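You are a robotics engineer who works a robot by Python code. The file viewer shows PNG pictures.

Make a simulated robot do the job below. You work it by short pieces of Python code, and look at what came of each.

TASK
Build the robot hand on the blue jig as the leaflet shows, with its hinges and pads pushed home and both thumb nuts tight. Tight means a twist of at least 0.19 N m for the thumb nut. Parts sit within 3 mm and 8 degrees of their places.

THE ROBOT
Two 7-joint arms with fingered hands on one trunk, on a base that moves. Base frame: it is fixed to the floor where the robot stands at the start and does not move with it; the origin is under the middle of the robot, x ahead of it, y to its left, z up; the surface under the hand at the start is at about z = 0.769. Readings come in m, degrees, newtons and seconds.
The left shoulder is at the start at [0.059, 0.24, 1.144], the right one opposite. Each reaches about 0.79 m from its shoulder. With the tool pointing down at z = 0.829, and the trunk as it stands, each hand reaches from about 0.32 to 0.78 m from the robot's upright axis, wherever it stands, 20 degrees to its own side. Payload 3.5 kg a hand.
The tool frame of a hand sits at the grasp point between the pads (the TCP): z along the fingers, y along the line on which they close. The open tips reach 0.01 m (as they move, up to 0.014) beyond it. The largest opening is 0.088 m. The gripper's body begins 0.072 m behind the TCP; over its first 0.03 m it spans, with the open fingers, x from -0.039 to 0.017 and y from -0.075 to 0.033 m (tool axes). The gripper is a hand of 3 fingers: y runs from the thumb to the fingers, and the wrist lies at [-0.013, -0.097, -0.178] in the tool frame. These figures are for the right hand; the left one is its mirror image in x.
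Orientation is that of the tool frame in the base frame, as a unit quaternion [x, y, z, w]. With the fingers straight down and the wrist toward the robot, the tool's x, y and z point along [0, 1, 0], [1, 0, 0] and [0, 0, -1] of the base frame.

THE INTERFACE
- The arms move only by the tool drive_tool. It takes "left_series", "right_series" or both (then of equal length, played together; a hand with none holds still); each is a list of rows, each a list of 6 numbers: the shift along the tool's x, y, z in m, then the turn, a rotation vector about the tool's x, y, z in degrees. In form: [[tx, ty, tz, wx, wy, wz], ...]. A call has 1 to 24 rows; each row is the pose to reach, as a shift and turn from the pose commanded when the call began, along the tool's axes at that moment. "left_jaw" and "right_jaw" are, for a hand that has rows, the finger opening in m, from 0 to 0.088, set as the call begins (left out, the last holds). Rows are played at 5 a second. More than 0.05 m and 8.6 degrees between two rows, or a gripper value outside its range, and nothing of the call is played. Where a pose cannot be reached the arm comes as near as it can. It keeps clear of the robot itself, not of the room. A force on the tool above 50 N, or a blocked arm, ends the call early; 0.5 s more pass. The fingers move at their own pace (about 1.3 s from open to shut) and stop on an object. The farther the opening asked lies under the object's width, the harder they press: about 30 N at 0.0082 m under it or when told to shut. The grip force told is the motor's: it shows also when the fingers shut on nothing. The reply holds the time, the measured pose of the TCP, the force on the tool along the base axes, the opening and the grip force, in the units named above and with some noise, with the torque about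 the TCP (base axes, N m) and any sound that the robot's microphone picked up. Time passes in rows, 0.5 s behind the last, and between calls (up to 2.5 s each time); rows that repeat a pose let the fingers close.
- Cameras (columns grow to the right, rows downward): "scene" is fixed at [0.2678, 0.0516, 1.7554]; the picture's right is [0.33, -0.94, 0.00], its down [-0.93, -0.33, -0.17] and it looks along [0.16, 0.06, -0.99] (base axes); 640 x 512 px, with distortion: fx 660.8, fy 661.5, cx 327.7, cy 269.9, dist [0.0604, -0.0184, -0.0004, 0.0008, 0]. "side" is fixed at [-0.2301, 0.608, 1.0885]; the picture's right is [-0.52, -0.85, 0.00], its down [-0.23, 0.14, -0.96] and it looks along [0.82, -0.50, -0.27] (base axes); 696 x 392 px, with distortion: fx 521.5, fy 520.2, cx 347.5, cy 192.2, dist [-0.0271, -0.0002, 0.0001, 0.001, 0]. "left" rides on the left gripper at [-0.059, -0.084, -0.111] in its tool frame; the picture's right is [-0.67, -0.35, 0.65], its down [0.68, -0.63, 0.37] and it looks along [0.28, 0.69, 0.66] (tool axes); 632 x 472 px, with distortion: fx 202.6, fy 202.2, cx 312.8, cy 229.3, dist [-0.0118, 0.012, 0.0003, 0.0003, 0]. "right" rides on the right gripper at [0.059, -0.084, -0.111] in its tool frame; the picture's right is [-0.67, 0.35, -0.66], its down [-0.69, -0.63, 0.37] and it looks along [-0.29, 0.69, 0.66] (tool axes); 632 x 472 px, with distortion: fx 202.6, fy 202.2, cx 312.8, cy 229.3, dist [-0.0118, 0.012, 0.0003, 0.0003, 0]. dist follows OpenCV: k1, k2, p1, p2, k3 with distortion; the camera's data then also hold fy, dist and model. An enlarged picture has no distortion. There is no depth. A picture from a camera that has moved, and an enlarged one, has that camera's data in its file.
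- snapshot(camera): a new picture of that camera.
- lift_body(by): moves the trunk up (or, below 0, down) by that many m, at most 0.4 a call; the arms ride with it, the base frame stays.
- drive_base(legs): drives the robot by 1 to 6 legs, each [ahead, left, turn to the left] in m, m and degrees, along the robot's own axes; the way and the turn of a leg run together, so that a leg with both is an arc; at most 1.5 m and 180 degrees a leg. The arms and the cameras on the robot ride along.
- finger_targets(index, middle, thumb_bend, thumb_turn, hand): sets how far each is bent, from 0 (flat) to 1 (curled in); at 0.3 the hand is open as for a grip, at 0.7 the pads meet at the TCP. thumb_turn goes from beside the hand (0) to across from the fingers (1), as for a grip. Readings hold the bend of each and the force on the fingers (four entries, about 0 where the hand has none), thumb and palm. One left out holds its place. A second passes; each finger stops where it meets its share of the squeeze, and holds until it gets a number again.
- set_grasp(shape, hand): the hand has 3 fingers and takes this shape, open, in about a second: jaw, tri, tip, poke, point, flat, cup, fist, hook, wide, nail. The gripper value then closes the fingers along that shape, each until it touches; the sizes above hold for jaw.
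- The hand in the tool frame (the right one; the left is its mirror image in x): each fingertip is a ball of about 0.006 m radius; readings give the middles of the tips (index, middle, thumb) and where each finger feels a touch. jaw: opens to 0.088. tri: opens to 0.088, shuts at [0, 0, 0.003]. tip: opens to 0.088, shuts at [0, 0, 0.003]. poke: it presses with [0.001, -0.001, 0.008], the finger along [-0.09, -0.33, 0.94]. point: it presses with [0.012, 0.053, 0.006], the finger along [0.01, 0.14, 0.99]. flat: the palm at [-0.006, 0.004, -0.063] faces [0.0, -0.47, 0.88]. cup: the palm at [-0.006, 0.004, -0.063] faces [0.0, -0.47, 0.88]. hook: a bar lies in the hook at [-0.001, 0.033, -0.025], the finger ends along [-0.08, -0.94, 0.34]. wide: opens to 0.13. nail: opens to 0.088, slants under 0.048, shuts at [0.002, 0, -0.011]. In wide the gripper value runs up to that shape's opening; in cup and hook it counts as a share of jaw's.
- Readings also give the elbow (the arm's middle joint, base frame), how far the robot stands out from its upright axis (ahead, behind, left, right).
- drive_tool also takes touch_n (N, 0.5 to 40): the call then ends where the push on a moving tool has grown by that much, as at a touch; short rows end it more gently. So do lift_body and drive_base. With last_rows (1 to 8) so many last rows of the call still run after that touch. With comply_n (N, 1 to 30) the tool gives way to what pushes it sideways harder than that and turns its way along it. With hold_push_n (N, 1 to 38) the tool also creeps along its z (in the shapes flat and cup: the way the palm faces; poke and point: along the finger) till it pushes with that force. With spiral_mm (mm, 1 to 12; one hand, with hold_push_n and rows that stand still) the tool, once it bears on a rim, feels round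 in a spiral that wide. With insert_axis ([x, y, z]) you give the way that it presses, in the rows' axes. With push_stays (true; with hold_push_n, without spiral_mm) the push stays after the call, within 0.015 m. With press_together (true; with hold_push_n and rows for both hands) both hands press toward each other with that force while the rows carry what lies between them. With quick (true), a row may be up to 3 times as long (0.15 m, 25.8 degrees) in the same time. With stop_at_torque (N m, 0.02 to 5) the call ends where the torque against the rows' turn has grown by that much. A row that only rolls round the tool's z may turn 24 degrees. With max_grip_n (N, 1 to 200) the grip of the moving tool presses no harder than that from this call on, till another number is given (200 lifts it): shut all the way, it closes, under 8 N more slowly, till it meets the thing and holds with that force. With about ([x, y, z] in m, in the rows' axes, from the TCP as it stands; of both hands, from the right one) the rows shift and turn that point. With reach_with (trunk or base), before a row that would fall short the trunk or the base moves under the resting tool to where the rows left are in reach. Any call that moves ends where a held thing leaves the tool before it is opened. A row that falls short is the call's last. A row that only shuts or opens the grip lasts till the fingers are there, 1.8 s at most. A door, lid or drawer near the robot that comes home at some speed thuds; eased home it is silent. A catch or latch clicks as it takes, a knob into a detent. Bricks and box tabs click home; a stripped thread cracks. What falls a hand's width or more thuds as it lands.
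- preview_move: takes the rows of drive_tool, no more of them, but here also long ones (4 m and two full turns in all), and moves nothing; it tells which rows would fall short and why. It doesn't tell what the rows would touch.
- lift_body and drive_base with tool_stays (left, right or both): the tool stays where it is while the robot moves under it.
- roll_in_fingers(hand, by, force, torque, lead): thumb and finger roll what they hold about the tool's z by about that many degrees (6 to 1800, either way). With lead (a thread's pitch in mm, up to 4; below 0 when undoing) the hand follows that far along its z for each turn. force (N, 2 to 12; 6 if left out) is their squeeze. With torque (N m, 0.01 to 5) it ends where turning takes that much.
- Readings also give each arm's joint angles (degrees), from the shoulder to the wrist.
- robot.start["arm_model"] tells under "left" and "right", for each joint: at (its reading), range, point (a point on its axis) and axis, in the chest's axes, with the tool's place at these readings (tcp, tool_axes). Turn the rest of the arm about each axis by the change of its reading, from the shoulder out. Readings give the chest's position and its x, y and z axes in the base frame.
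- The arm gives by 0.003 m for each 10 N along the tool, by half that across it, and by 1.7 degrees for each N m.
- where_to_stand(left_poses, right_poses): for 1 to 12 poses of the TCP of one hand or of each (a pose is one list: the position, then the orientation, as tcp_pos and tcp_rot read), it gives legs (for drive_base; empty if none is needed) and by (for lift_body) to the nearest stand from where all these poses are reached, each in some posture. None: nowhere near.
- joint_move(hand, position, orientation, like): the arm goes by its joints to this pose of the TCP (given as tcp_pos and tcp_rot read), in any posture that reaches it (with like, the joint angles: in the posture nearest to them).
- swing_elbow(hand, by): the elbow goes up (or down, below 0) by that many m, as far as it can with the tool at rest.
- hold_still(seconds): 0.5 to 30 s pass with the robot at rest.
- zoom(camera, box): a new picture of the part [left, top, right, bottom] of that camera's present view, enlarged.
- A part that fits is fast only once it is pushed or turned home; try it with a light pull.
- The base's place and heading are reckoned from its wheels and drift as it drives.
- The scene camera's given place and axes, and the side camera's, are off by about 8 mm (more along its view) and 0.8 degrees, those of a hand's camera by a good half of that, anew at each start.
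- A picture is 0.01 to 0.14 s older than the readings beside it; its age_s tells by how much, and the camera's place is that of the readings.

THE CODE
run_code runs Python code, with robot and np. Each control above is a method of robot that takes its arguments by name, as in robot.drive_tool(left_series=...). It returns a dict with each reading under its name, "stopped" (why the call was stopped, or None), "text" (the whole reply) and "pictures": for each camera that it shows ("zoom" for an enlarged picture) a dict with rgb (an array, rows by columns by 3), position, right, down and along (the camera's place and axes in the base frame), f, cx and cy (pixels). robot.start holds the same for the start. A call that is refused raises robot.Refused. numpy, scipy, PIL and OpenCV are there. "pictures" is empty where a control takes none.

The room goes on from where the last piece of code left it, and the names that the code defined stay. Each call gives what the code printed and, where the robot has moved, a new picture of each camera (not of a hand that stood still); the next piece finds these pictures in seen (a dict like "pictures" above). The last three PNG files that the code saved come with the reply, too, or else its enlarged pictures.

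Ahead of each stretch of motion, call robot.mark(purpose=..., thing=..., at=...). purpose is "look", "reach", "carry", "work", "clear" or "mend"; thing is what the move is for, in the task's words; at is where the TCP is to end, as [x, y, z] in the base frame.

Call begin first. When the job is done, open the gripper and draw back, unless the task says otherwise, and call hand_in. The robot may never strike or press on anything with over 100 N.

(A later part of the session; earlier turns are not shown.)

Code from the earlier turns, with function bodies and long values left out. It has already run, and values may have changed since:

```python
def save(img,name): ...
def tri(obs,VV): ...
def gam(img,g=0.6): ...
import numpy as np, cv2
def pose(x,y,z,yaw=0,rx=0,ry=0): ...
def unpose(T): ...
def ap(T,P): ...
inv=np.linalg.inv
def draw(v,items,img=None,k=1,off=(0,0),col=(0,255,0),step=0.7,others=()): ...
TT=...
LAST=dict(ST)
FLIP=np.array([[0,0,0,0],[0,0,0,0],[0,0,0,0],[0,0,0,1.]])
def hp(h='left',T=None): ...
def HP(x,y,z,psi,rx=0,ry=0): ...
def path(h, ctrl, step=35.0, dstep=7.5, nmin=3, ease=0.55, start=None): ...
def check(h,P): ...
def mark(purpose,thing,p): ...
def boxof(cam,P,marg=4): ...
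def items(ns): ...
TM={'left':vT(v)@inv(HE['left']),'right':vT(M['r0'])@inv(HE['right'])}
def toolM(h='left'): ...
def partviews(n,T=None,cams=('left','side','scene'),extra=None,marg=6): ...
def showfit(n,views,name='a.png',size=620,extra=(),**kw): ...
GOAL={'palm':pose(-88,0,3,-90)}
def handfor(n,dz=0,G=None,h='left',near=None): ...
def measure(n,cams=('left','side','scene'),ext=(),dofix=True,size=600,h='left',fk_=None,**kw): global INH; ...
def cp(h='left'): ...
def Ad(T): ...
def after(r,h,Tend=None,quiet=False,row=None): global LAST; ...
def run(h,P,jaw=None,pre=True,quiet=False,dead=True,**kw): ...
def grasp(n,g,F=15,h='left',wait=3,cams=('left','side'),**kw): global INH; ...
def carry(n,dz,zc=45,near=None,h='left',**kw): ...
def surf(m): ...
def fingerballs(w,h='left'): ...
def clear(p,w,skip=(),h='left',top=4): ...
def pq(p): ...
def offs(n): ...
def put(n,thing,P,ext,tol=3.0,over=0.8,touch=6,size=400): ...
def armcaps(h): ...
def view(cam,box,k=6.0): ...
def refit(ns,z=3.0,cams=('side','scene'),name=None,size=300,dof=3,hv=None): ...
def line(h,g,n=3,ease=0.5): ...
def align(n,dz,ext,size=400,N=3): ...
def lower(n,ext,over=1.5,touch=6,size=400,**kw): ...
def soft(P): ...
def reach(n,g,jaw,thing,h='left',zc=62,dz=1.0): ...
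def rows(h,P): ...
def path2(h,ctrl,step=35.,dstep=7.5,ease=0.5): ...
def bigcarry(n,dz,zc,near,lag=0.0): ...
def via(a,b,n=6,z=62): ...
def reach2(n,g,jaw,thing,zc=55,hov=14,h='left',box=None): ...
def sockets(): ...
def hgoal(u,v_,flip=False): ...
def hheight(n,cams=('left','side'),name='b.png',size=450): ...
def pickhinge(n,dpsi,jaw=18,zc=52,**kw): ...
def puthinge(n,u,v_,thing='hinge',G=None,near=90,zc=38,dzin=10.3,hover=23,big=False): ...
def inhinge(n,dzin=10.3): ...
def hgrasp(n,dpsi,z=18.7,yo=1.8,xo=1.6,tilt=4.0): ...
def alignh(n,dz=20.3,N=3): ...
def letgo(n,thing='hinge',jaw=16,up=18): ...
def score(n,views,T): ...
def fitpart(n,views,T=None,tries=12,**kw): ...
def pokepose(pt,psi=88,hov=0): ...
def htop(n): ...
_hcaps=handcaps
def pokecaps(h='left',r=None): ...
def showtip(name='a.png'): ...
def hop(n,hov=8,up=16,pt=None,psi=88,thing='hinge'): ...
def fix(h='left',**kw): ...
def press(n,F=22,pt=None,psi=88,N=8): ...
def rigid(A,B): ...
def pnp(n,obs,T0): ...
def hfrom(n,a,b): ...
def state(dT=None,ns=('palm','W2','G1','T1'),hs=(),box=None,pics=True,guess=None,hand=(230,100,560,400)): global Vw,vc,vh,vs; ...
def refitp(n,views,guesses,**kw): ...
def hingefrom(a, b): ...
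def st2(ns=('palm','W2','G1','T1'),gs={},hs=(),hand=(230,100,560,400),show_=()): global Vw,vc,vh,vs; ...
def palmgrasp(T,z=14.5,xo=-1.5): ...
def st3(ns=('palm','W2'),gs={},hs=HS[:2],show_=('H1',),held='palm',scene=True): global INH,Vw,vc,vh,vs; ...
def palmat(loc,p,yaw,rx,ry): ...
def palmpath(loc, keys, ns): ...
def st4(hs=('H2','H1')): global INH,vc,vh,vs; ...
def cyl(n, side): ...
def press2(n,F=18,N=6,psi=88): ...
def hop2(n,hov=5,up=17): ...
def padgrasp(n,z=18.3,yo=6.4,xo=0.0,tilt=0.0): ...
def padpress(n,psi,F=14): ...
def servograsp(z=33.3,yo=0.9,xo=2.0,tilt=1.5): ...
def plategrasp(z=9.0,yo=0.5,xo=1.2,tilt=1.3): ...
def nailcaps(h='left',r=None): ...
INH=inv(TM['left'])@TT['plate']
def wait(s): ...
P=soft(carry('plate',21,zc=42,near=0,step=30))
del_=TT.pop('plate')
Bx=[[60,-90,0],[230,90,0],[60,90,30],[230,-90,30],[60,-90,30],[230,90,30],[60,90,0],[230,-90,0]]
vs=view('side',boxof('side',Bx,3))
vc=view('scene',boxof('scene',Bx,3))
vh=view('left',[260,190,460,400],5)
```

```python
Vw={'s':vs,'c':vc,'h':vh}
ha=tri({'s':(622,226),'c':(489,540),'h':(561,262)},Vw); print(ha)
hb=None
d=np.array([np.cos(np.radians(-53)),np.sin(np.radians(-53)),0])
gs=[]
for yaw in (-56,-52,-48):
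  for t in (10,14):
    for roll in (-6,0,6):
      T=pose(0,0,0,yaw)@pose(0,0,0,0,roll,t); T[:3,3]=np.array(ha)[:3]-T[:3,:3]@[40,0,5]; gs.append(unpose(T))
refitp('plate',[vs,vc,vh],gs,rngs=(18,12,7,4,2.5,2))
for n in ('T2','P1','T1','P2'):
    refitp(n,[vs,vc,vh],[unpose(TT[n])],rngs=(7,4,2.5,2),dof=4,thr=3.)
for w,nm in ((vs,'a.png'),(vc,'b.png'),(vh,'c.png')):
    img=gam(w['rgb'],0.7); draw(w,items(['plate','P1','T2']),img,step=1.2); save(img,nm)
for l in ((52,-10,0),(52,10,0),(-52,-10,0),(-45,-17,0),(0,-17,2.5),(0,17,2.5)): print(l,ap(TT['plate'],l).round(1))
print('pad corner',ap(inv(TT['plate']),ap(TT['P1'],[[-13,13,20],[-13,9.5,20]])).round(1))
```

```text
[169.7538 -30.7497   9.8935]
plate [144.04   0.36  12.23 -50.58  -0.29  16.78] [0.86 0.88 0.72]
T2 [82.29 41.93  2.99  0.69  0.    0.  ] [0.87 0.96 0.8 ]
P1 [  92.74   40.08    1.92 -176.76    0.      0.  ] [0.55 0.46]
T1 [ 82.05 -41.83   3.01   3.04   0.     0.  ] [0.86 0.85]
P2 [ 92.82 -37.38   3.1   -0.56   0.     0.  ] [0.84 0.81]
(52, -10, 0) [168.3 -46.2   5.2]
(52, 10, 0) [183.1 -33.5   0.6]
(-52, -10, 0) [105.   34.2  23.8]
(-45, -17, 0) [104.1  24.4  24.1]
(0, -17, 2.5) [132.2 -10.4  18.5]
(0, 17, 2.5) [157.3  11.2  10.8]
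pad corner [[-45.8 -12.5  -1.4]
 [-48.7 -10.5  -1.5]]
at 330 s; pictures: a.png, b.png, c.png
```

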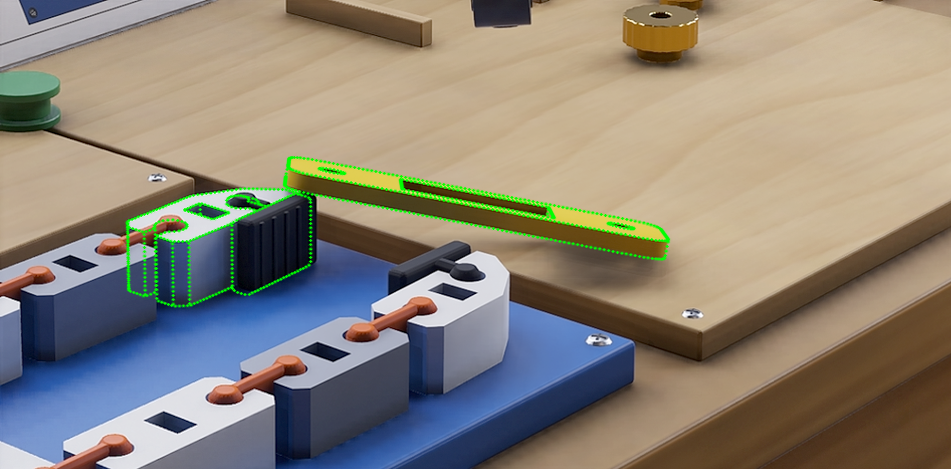

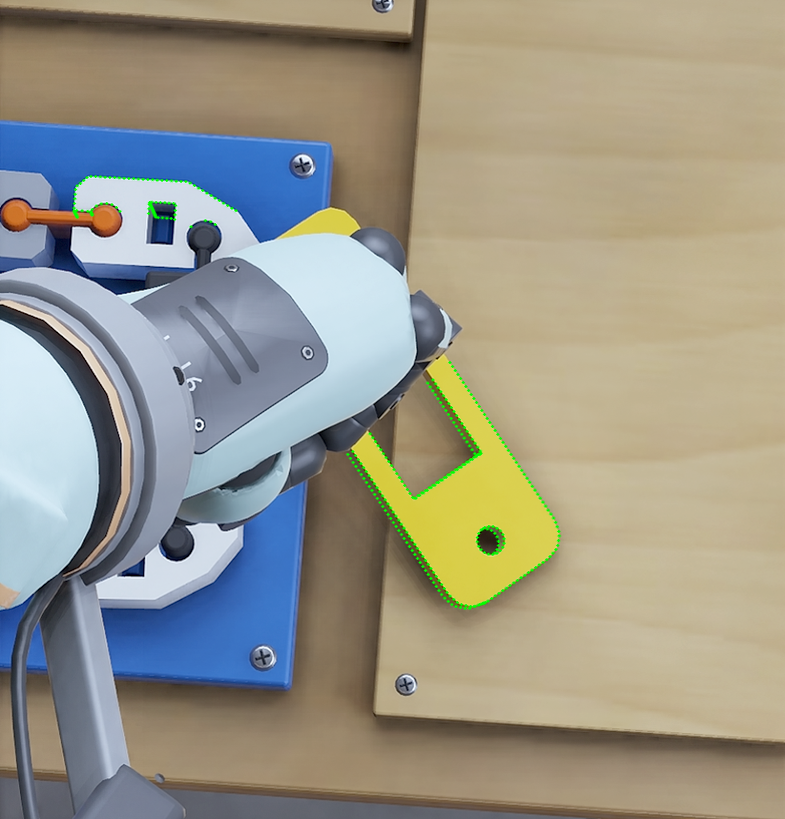

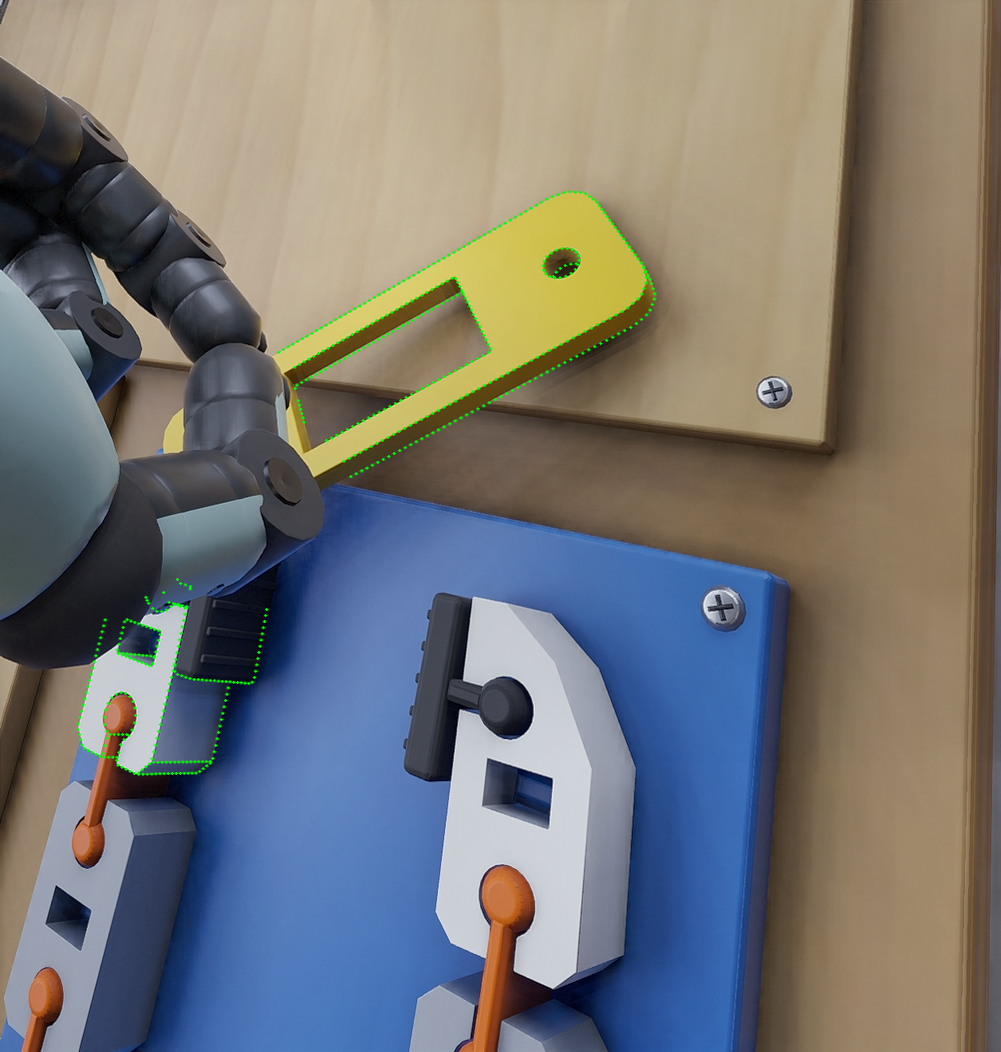

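```python
TT['P1']=pose(93.1,39.3,3,-179)
def plategrasp2(x=-3.0,zb=3.6,yo=0.6): return hp(T=TT['plate']@pose(x,yo,zb+2.9,90)@FLIP)
gL=plategrasp2(); n_=TT['plate'][:3,2]; print(gL.round(1),clear(gL,43))
Cn,rr=fingerballs(43); print(ap(HP(*gL),Cn)[[0,8,16]].round(1))
c=cp(); gh=gL+np.r_[n_*15,0,0,0]
P=soft(path('left',[np.r_[(c[:2]+gL[:2]+n_[:2]*40)/2,68,(c[3:]+gL[3:])/2],gL+np.r_[n_*38,0,0,0],gh],start=c,step=14,dstep=4.5,nmin=7)); print(len(P),check('left',P+[gL]))
mark('mend','plate',gL)
r=robot.set_grasp(shape='jaw',hand='left'); after(r,'left',TM['left'].copy(),quiet=True,row=[0]*6); handcaps=_hcaps
r=run('left',P,jaw=44,max_grip_n=12); fix()
vv=partviews('plate',cams=('left','side','scene'),marg=14); T0=TT['plate'].copy(); TT['plate']=fitpart('plate',vv,rngs=(7,4,3,2)); showfit('plate',vv[:2],'a.png',700,marg=1.0)
tp=ap(toolM(),np.array(LAST['left_fingertips'])*1000); print(ap(inv(TT['plate']),tp).round(1))
```

```text
[144.5   3.1  18.9  39.4  -0.3  16.8] [(3.9, 'plate'), (11.6, 'P2'), (14.5, 'T1'), (36.3, 'P1')]
[[167.   16.7   8.6]
 [158.2  27.7  11.1]
 [122.8 -14.8  22.4]]
8 every row is in reach
t 333.8 stopped: None | hand [148.86   3.17  33.21  39.42  -0.29  16.78] read [149.6   0.1  32.   39.3  -0.4  16.6] w 0.0434 grip 0.0 F [0.2, 0.1, 0.2] Tq [0.0, 0.03, -0.01]
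  tips [[-0.0051, 0.028, 0.0043], [0.0091, 0.028, 0.0031], [-0.0001, -0.028, 0.0029]] ff [0.1, 0.1, 0.0, 0.0, 0.0, 0.1] q [58.3, 50.5, -76.8, 116.5, 59.8, -82.1, 71.9] elbow [0.2806, 0.4141, 1.0704]
  TEXT: ["left joints allow a turn about the tool's z of: [280.0, -60.0]", 'stops so far: 1, the hardest at 58 N']
locate 2368 med 0.26 shift [-1.28 -0.33  0.89] rot [0.1  0.01 0.1 ]
  hand [148.68   2.37  33.29  39.09  -0.22  16.57]  err [-0.18 -0.8   0.08 -0.33  0.07 -0.21] chain err [-0.24 -0.75  0.2  -0.06 -0.19 -0.34]
fit plate [144.     0.32  12.3  -50.6   -0.29  16.75] n [615, 837, 65] med [0.91, 0.37, 0.23] sd [0.02 0.02 0.02 1.25 0.66 0.87]
  score [0.61 0.85 0.92]
[[  2.8  28.   17.3]
 [-11.4  28.1  18.4]
 [ -2.5 -28.   18.5]]
at 334 s; pictures: scene, left, side, a.png
```

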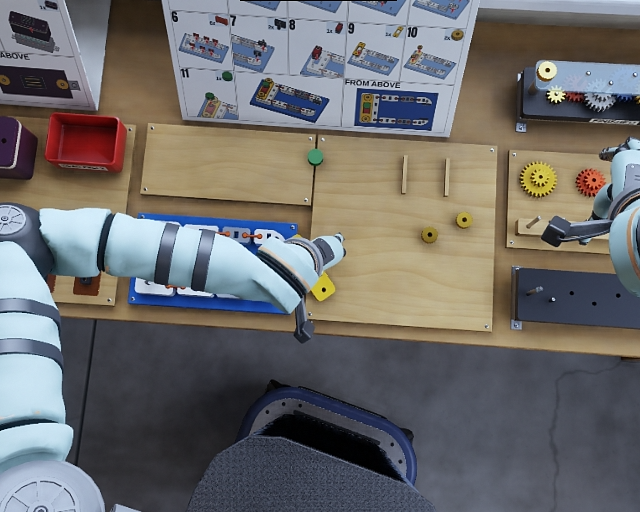

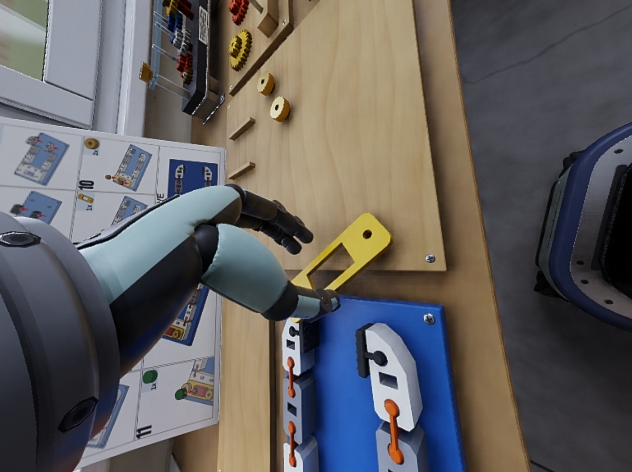

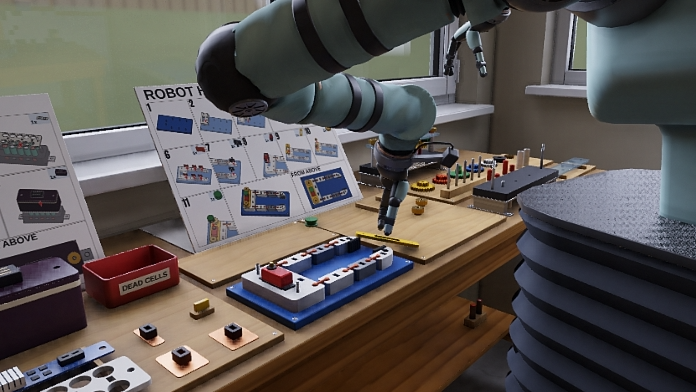

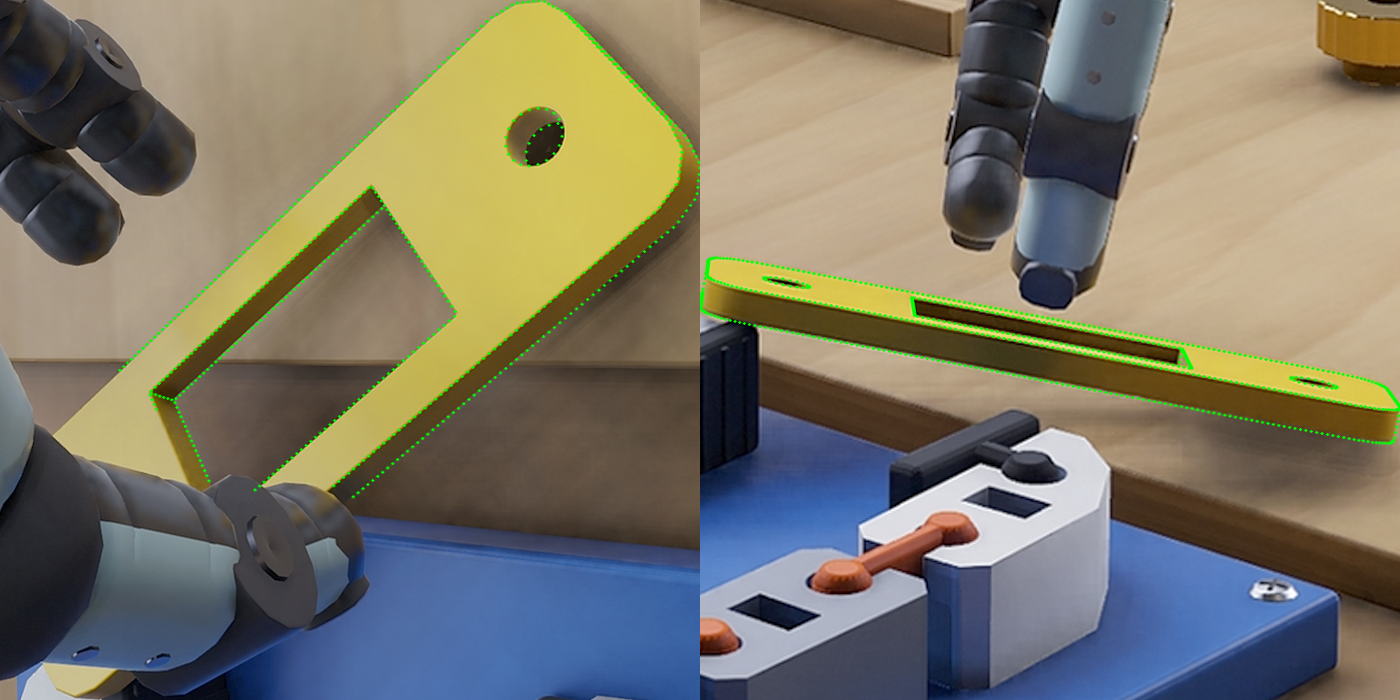

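```python
gL=plategrasp2(x=-3.0,zb=3.3,yo=0.5); n_=TT['plate'][:3,2]
r=run('left',[gL+np.r_[n_*d,0,0,0] for d in (13,9,5.5,3,1.4,0.4,0)],touch_n=2.5); fix()
vv=partviews('plate',cams=('left','side','scene'),marg=14); TT['plate']=fitpart('plate',vv,rngs=(7,4,3,2)); showfit('plate',vv[:2],'a.png',700,marg=1.0)
tp=ap(toolM(),np.array(LAST['left_fingertips'])*1000); print(ap(inv(TT['plate']),tp).round(1),tp.round(1)); print(plategrasp2(x=-3.0,zb=3.3,yo=0.5).round(2))
```

```text
t 335.9 stopped: None | hand [144.33   2.99  18.66  39.4   -0.29  16.75] read [144.4   0.7  17.8  39.6  -0.5  17.2] w 0.0434 grip 0.0 F [0.1, -0.6, 0.8] Tq [-0.01, -0.01, 0.0]
  tips [[-0.0051, 0.028, 0.0043], [0.0091, 0.028, 0.0031], [-0.0001, -0.028, 0.0029]] ff [0.0, 0.0, 0.0, 0.1, 0.0, 0.1] q [56.9, 49.9, -77.3, 114.7, 57.9, -80.9, 71.4] elbow [0.2774, 0.4139, 1.0608]
  TEXT: ["left joints allow a turn about the tool's z of: [280.0, -70.0]", 'stops so far: 1, the hardest at 58 N']
locate 2285 med 0.28 shift [-0.29 -0.09  0.2 ] rot [ 0.03 -0.09 -0.  ]
  hand [144.43   3.24  18.62  39.58  -0.43  17.07]  err [ 0.1   0.25 -0.03  0.18 -0.14  0.32] chain err [-0.07  0.01  0.07 -0.12  0.25  0.06]
fit plate [144.     0.3   12.28 -50.62  -0.31  16.76] n [574, 739, 91] med [1.01, 0.39, 0.33] sd [0.02 0.03 0.02 1.3  0.7  1.  ]
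  score [0.55 0.84 0.86]
[[  1.8  28.7   1.8]
 [-12.4  28.7   3. ]
 [ -3.  -27.3   3.5]] [[166.9  17.1   7.1]
 [158.6  28.1  10.8]
 [123.  -14.7  22.3]]
[144.34   2.97  18.64  39.38  -0.31  16.76]
at 336 s; pictures: scene, left, side, a.png
```

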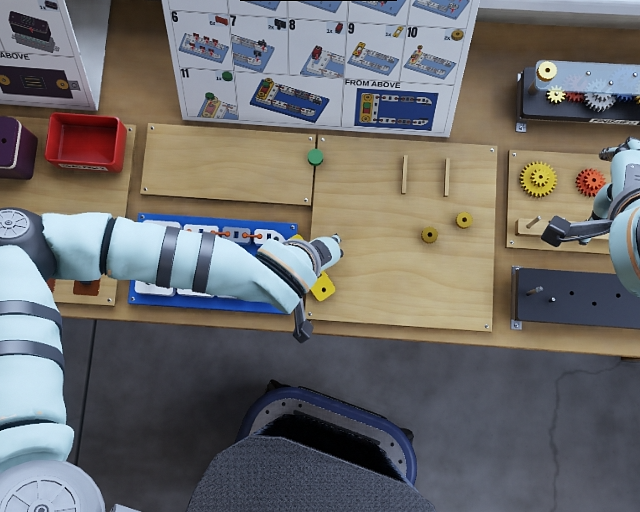

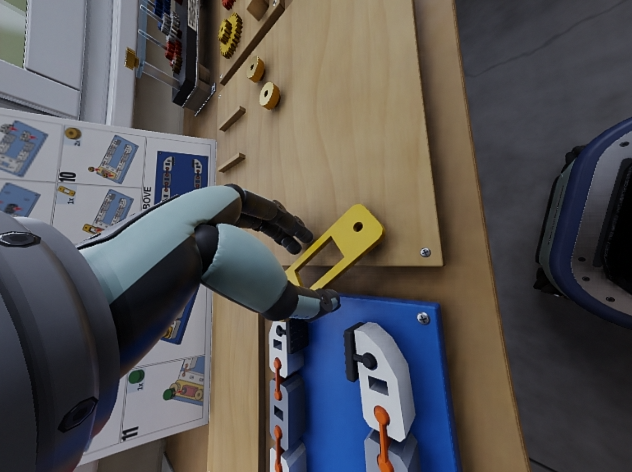

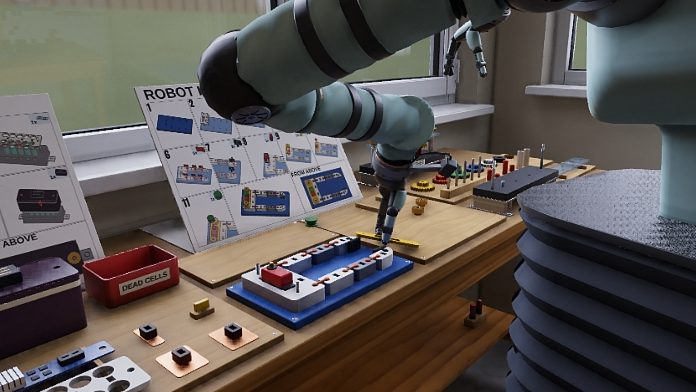

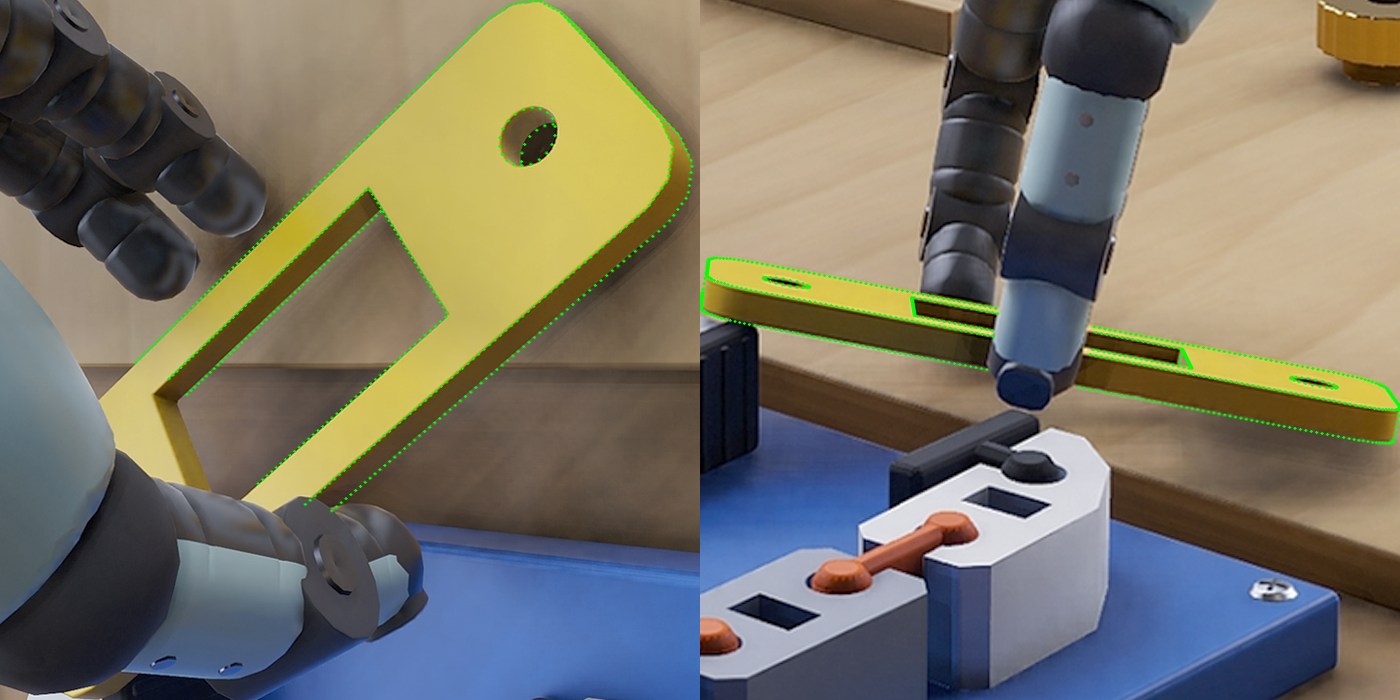

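```python
g=plategrasp2(x=-3.0,zb=3.4,yo=0.3)
r=grasp('plate',g,F=12,wait=5,rngs=(14,9,5,3,2)); showfit('plate',partviews('plate',cams=('left','side'),marg=10),'b.png',700,marg=1.0)
tp=ap(toolM(),np.array(LAST['left_fingertips'])*1000); print(ap(inv(TT['plate']),tp).round(1))
print([None if t is None else ap(inv(INH),np.array(t)*1000).round(1) for t in LAST['left_touch']])
```

```text
t 337.3 stopped: None | hand [144.22   2.84  18.78  39.38  -0.31  16.76] read [144.8   0.5  18.2  39.3   0.1  16.8] w 0.0295 grip 11.6 F [-0.1, -1.0, -0.5] Tq [-0.01, 0.0, 0.0]
  tips [[-0.0044, 0.0187, 0.0038], [0.0087, 0.0198, 0.0028], [-0.0001, -0.0212, 0.0019]] ff [8.1, 3.6, 0.0, 0.0, 11.8, 0.1] q [56.7, 50.0, -77.3, 115.1, 57.1, -80.6, 71.2] elbow [0.2748, 0.4146, 1.0588]
  TEXT: ["left joints allow a turn about the tool's z of: [280.0, -70.0]", 'stops so far: 1, the hardest at 58 N', 'left_mean force: [-0.15, 0.09, 0.09]', 'left_touch: [[-0.005, 0.0155, 0.0034], [0.0104, 0.0161, 0.0033], [0.0004, -0.018, 0.0021]]']
locate 1897 med 0.29 shift [ 0.21 -0.1   0.6 ] rot [-0.    0.06 -0.  ]
  hand [145.2    2.96  18.7   39.3   -0.01  16.75]  err [ 0.98  0.12 -0.08 -0.08  0.3  -0.02] chain err [ 0.94  0.07 -0.    0.21  0.08 -0.13]
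fit plate [144.95   1.03  12.19 -51.38  -1.86  17.85] n [515, 688] med [1.06, 0.39] sd [0.02 0.03 0.02 1.3  0.63 1.02]
  score [0.57 0.81]
  in hand [  0.04  -2.53  -6.31 -90.95  -0.71   2.02]
[[  1.6  18.6   3.1]
 [-11.5  19.4   4.3]
 [ -2.  -21.4   3.7]]
[array([ 2.3, 15.4,  3.4]), array([-13.2,  15.7,   3.7]), array([ -2.6, -18.2,   3.6])]
at 337 s; pictures: scene, left, side, b.png
```

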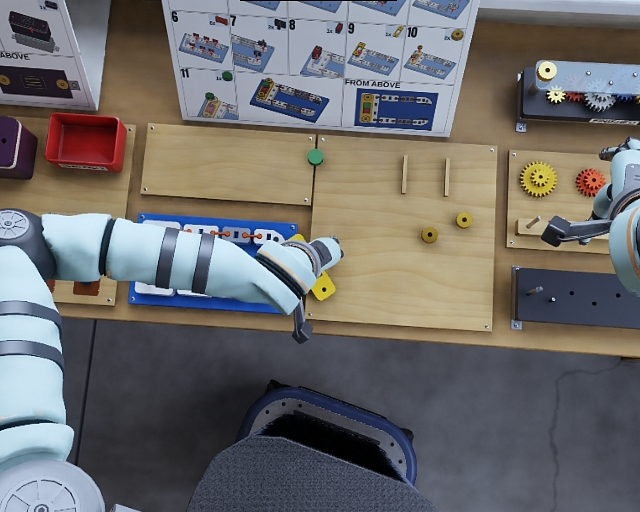

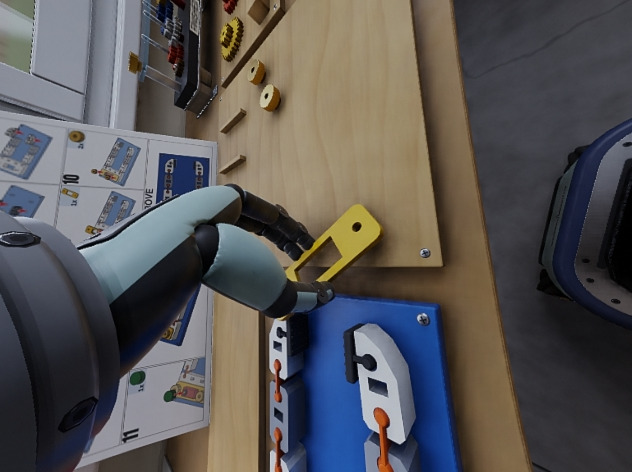

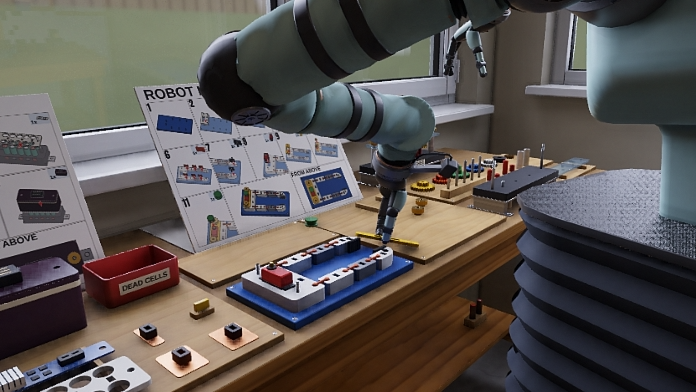

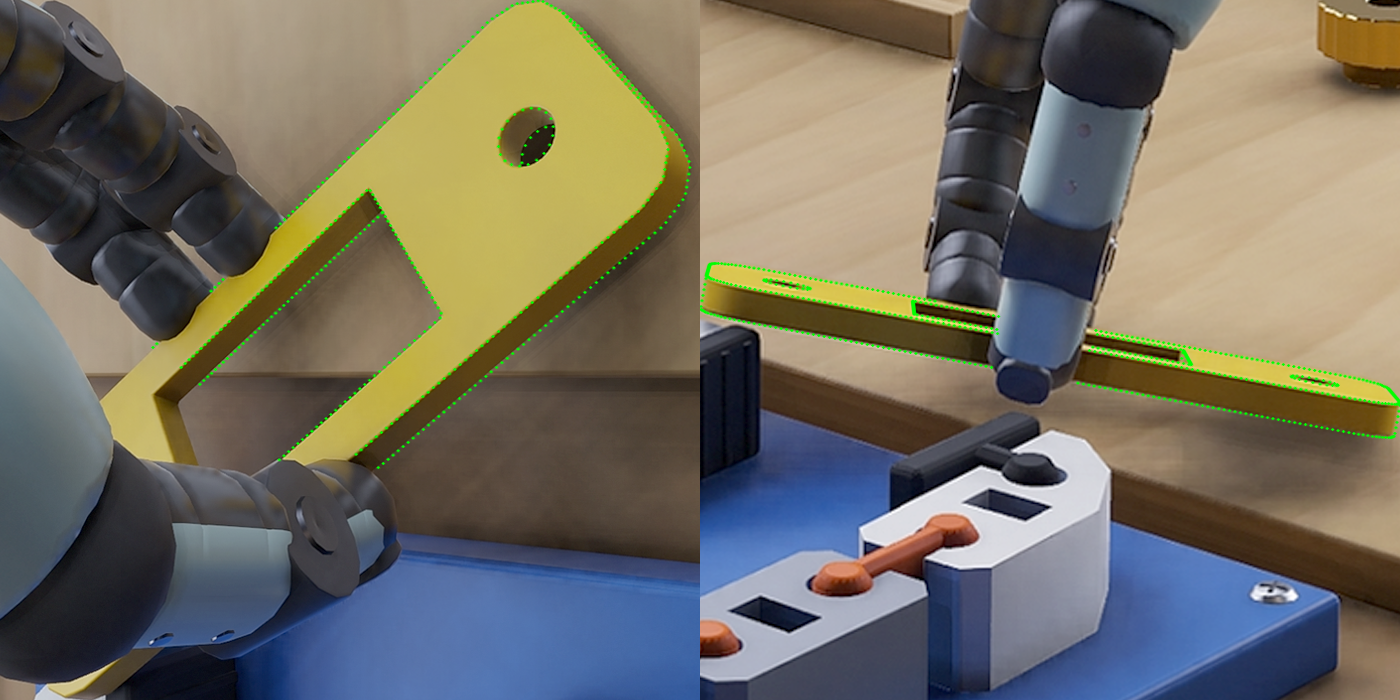

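```python
c=cp(); I0=INH.copy(); gg=handfor('plate',0,near=0); print(gg.round(1))
mark('carry','plate',gg)
g1=np.r_[c[0]-6,c[1],52,c[3]-5,c[4]*0.4+gg[4]*0.6,c[5]*0.4+gg[5]*0.6]
P=path('left',[c+[1,0,16,0,0,0],g1],start=c,step=12,dstep=4,nmin=5); print(np.round(P,1))
r=run('left',P)
vv=measure('plate',cams=('left','side'),size=600,rngs=(14,9,5,3,2))
print('shift in hand',unpose(inv(I0)@INH).round(2),[None if t is None else ap(inv(INH),np.array(t)*1000).round(1) for t in LAST['left_touch']])
```

```text
[-88.3   2.5  29.6   0.9   0.8  -2. ]
[[145.    2.9  25.2  39.1  -0.1  16.3]
 [143.9   2.9  35.1  38.1   0.   13.9]
 [142.    2.9  43.2  36.6   0.2  10.5]
 [140.1   2.9  48.8  35.2   0.3   7.5]
 [138.9   2.9  52.   34.3   0.4   5.5]]
t 338.7 stopped: None | hand [138.91   2.93  52.    34.32   0.41   5.49] read [140.3  -0.4  52.9  34.4   0.5   5.5] w 0.0286 grip 11.9 F [-0.7, -0.1, -0.3] Tq [-0.01, -0.03, -0.01]
  tips [[-0.0044, 0.0187, 0.0038], [0.0105, 0.0203, 0.0032], [-0.0001, -0.0212, 0.0019]] ff [7.9, 3.7, 0.0, 0.0, 11.7, 0.0] q [53.3, 59.8, -72.4, 121.8, 53.7, -64.0, 61.6] elbow [0.2428, 0.4536, 1.0814]
  TEXT: ["left joints allow a turn about the tool's z of: [270.0, -70.0]", 'stops so far: 1, the hardest at 58 N', 'left_touch: [[-0.0051, 0.0161, 0.0034], [0.0096, 0.016, 0.0025], [0.0003, -0.0186, 0.0019]]']
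locate 2020 med 0.29 shift [-0.79  0.04 -0.08] rot [ 0.05 -0.04  0.03]
  hand [139.14   2.47  52.13  34.32   0.6    5.5 ]  err [ 0.23 -0.45  0.13  0.    0.19  0.01] chain err [ 0.69 -0.45  0.14  0.28  0.08 -0.08]
fit plate [139.82   0.28  45.7  -55.91  -0.25   7.56] n [506, 700] med [1.01, 0.43] sd [0.02 0.04 0.03 1.46 0.79 1.23]
  score [0.56 0.85]
  in hand [ -0.21  -2.6   -6.31 -90.29   0.46   2.19]
shift in hand [ 0.06 -0.26 -0.01  0.69 -0.19  1.16] [array([ 2.4, 16.2,  3.5]), array([-12.3,  16. ,   4.3]), array([ -2.8, -18.6,   3.7])]
at 339 s; pictures: scene, left, side, a.png
```

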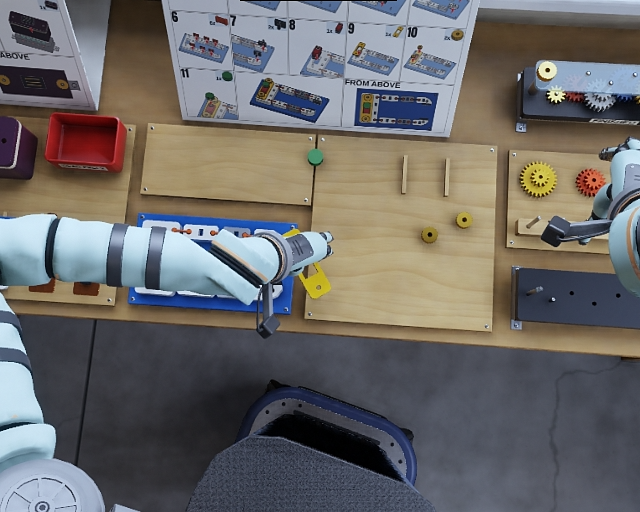

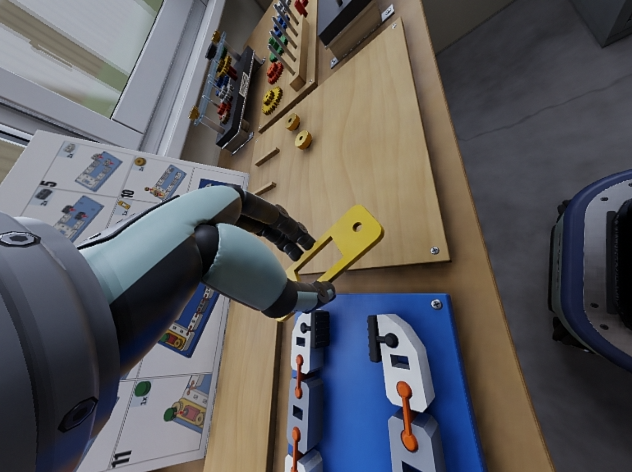

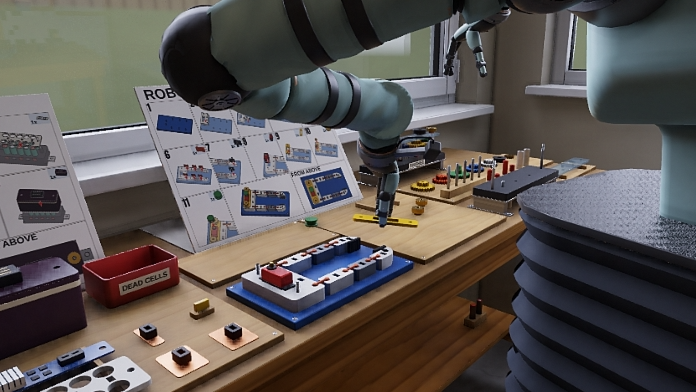

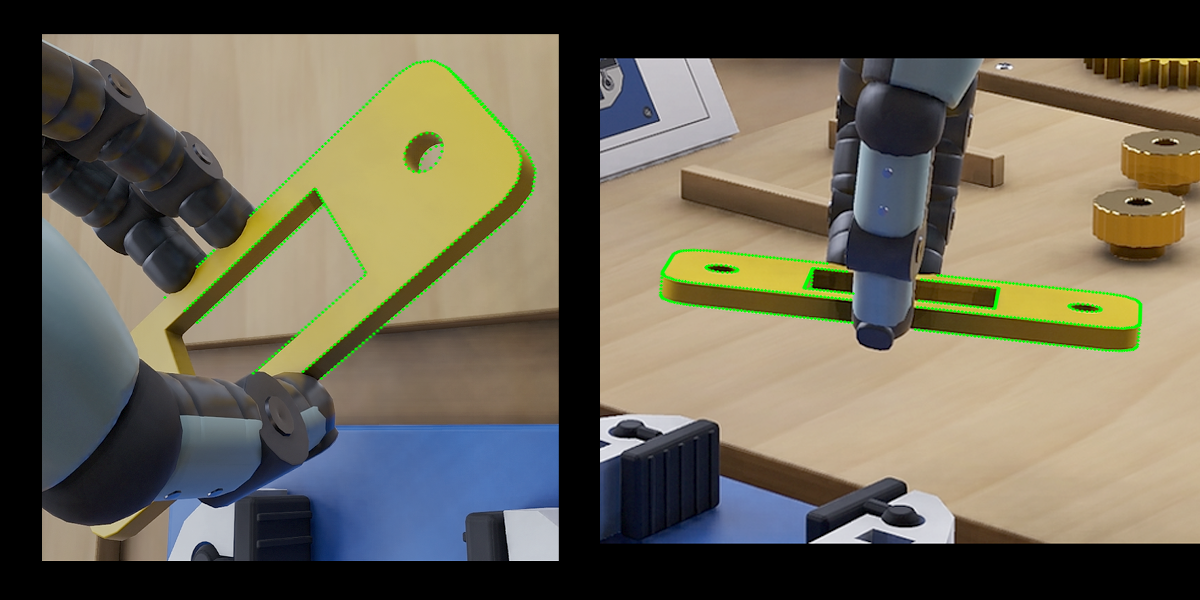

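```python
c=cp(); g=handfor('plate',20.5,near=0); zt=74
ctrl=[np.r_[c[:2]*0.85+g[:2]*0.15,zt-4,c[3]*0.85+g[3]*0.15,c[4:]*0.5+g[4:]*0.5],np.r_[g[:2]*0.85+c[:2]*0.15,zt,g[3]*0.9+c[3]*0.1,g[4:]],np.r_[g[:2],zt-1,g[3:]],np.r_[g[:2],g[2]+7,g[3:]],g]
P=soft(path('left',ctrl,start=c,step=26)); print(len(P)); print(np.round(P,1)[-7:]); print([clear(p,29,skip=('plate',))[:1] for p in P[-7:]])
r=run('left',P)
vv=measure('plate',cams=('left','side','scene'),ext=['servo'],size=600,rngs=(14,9,5,3,2)); print(offs('plate').round(2))
```

```text
14
[[-18.8   2.7  73.    9.4  -0.3  -1.3]
 [-41.6   2.7  73.4   5.9  -0.4  -1.8]
 [-62.6   2.7  73.6   2.9  -0.4  -2.1]
 [-80.9   2.7  72.2   0.9  -0.4  -2.2]
 [-88.    2.7  61.    0.2  -0.4  -2.2]
 [-88.    2.7  53.1   0.2  -0.4  -2.2]
 [-88.    2.7  50.1   0.2  -0.4  -2.2]]
[[(43.2, 'servo')], [(27.1, 'servo')], [(16.9, 'servo')], [(18.4, 'servo')], [(14.9, 'servo')], [(9.0, 'servo')], [(7.0, 'servo')]]
t 342.6 stopped: None | hand [-88.03   2.68  50.09   0.2   -0.44  -2.2 ] read [-87.3   1.2  52.5   0.2  -0.4  -2.4] w 0.0265 grip 11.9 F [0.1, -1.2, 0.0] Tq [0.03, -0.03, -0.02]
  tips [[-0.0048, 0.0193, 0.0035], [0.0105, 0.0203, 0.0032], [-0.0001, -0.0219, 0.0039]] ff [7.8, 3.4, 0.1, 0.1, 11.2, 0.1] q [39.4, 92.1, -72.6, 105.4, 149.0, -39.7, -80.7] elbow [0.1268, 0.5336, 1.1863]
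  TEXT: ["left joints allow a turn about the tool's z of: [210.0, -30.0]", 'stops so far: 1, the hardest at 58 N', 'left_touch: [[-0.0047, 0.0159, 0.0029], [0.0098, 0.0159, 0.0032], [0.0005, -0.0183, 0.0031]]']
locate 1946 med 0.34 shift [-1.62  0.04 -0.5 ] rot [-0.04 -0.03  0.01]
  hand [-88.81   2.79  51.02   0.23  -0.41  -2.37]  err [-0.78  0.11  0.93  0.03  0.02 -0.17] chain err [-0.78  0.11  0.93  0.02 -0.17  0.03]
fit plate [-88.9    0.16  43.73 -89.88   0.3   -1.67] n [497, 664, 487] med [0.87, 0.21, 0.43] sd [0.02 0.02 0.02 0.96 0.62 0.74]
  score [0.61 0.79 0.79]
  in hand [ -0.4   -2.57  -7.3  -90.13   0.72   0.69]
[-0.9   0.12 20.44  0.2   0.29 -1.66]
at 343 s; pictures: scene, left, side, a.png
```

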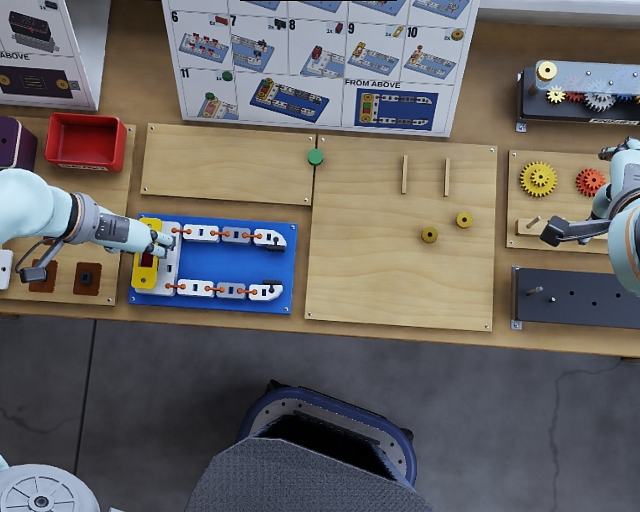

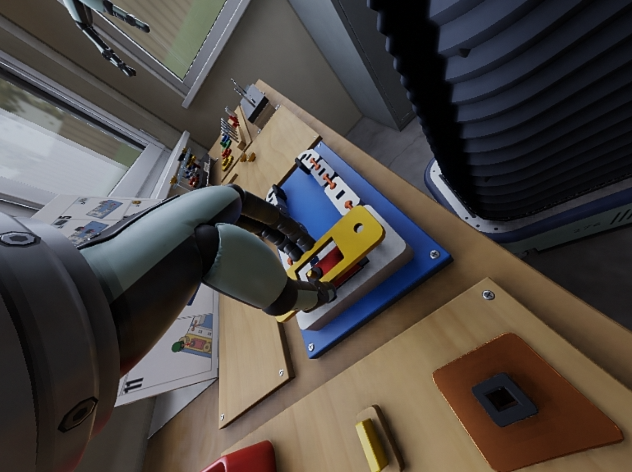

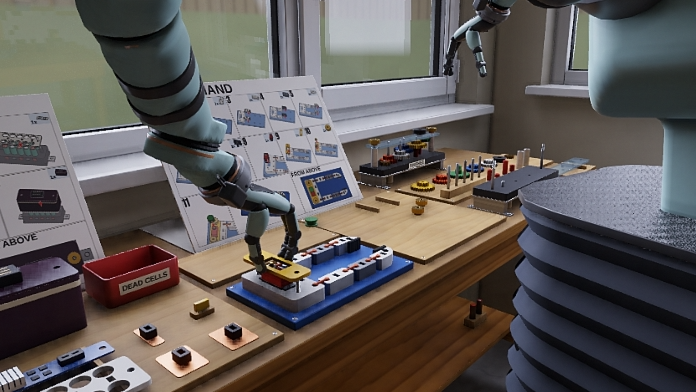

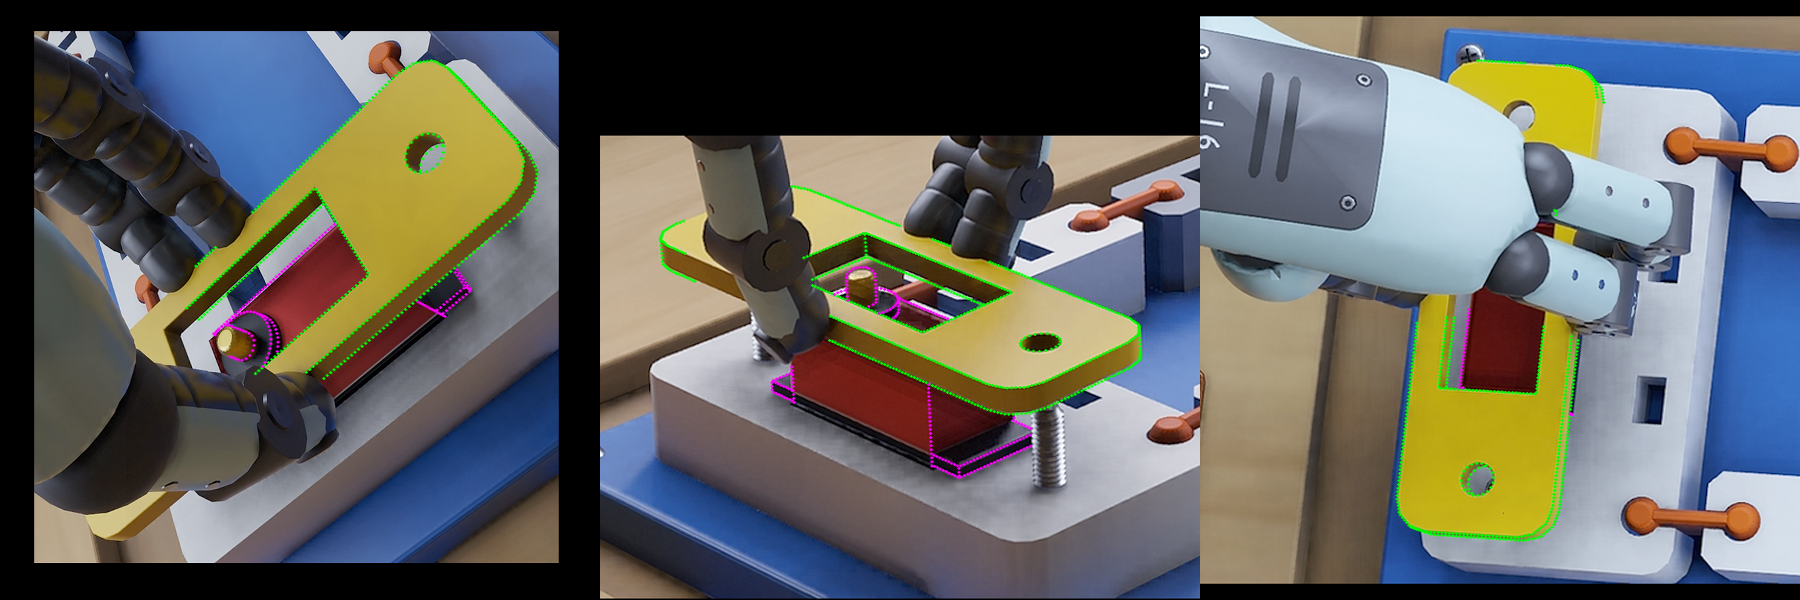

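```python
GOAL['plate']=pose(-88.1,0.0,23.3,-90.1)
c=cp(); t=handfor('plate',0,near=0); print(c.round(2),t.round(2))
P=[np.r_[t[:2],t[2]+d,t[3:]] for d in (19.6,17.6,15.6,13.6,11.6,9,6.2,3.8,2.0,0.8)]
r=run('left',P,touch_n=3)
vv=measure('plate',cams=('left','side','scene'),ext=['servo'],size=600,rngs=(14,9,5,3,2)); print(offs('plate').round(2))
```

```text
[-88.42   2.73  50.55   0.22  -0.43  -2.28] [-87.79   2.67  30.57   0.03  -0.72  -0.69]
t 344.9 stopped: None | hand [-87.79   2.67  31.37   0.03  -0.72  -0.69] read [-86.1  -0.2  31.8   0.2  -0.7  -0.9] w 0.0273 grip 11.7 F [0.0, -0.1, -0.1] Tq [0.0, -0.02, 0.01]
  tips [[-0.005, 0.019, 0.0034], [0.0105, 0.0203, 0.0032], [-0.0001, -0.0219, 0.0039]] ff [8.6, 3.7, 0.0, 0.0, 12.3, 0.0] q [39.3, 89.4, -73.8, 103.9, 145.0, -38.2, -79.1] elbow [0.1348, 0.5309, 1.1761]
  TEXT: ["left joints allow a turn about the tool's z of: [210.0, -30.0]", 'stops so far: 1, the hardest at 58 N', 'left_touch: [[-0.0048, 0.0167, 0.0035], [0.0093, 0.0164, 0.0029], [0.0005, -0.0179, 0.0026]]']
locate 1945 med 0.4 shift [-1.03 -0.13  1.03] rot [0.03 0.01 0.01]
  hand [-87.41   1.86  32.5    0.13  -0.68  -0.95]  err [ 0.38 -0.81  1.13  0.09  0.04 -0.26] chain err [ 0.11 -0.76  1.49  0.05 -0.33  0.11]
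fit plate [-87.48  -0.75  25.26 -90.47  -0.25   0.62] n [388, 457, 411] med [0.65, 0.21, 0.54] sd [0.01 0.03 0.03 1.16 0.76 0.93]
  score [0.68 0.75 0.76]
  in hand [ -0.2   -2.52  -7.28 -90.59   0.43   1.58]
[ 0.62 -0.75  1.96 -0.37 -0.25  0.62]
at 345 s; pictures: scene, left, side, a.png
```

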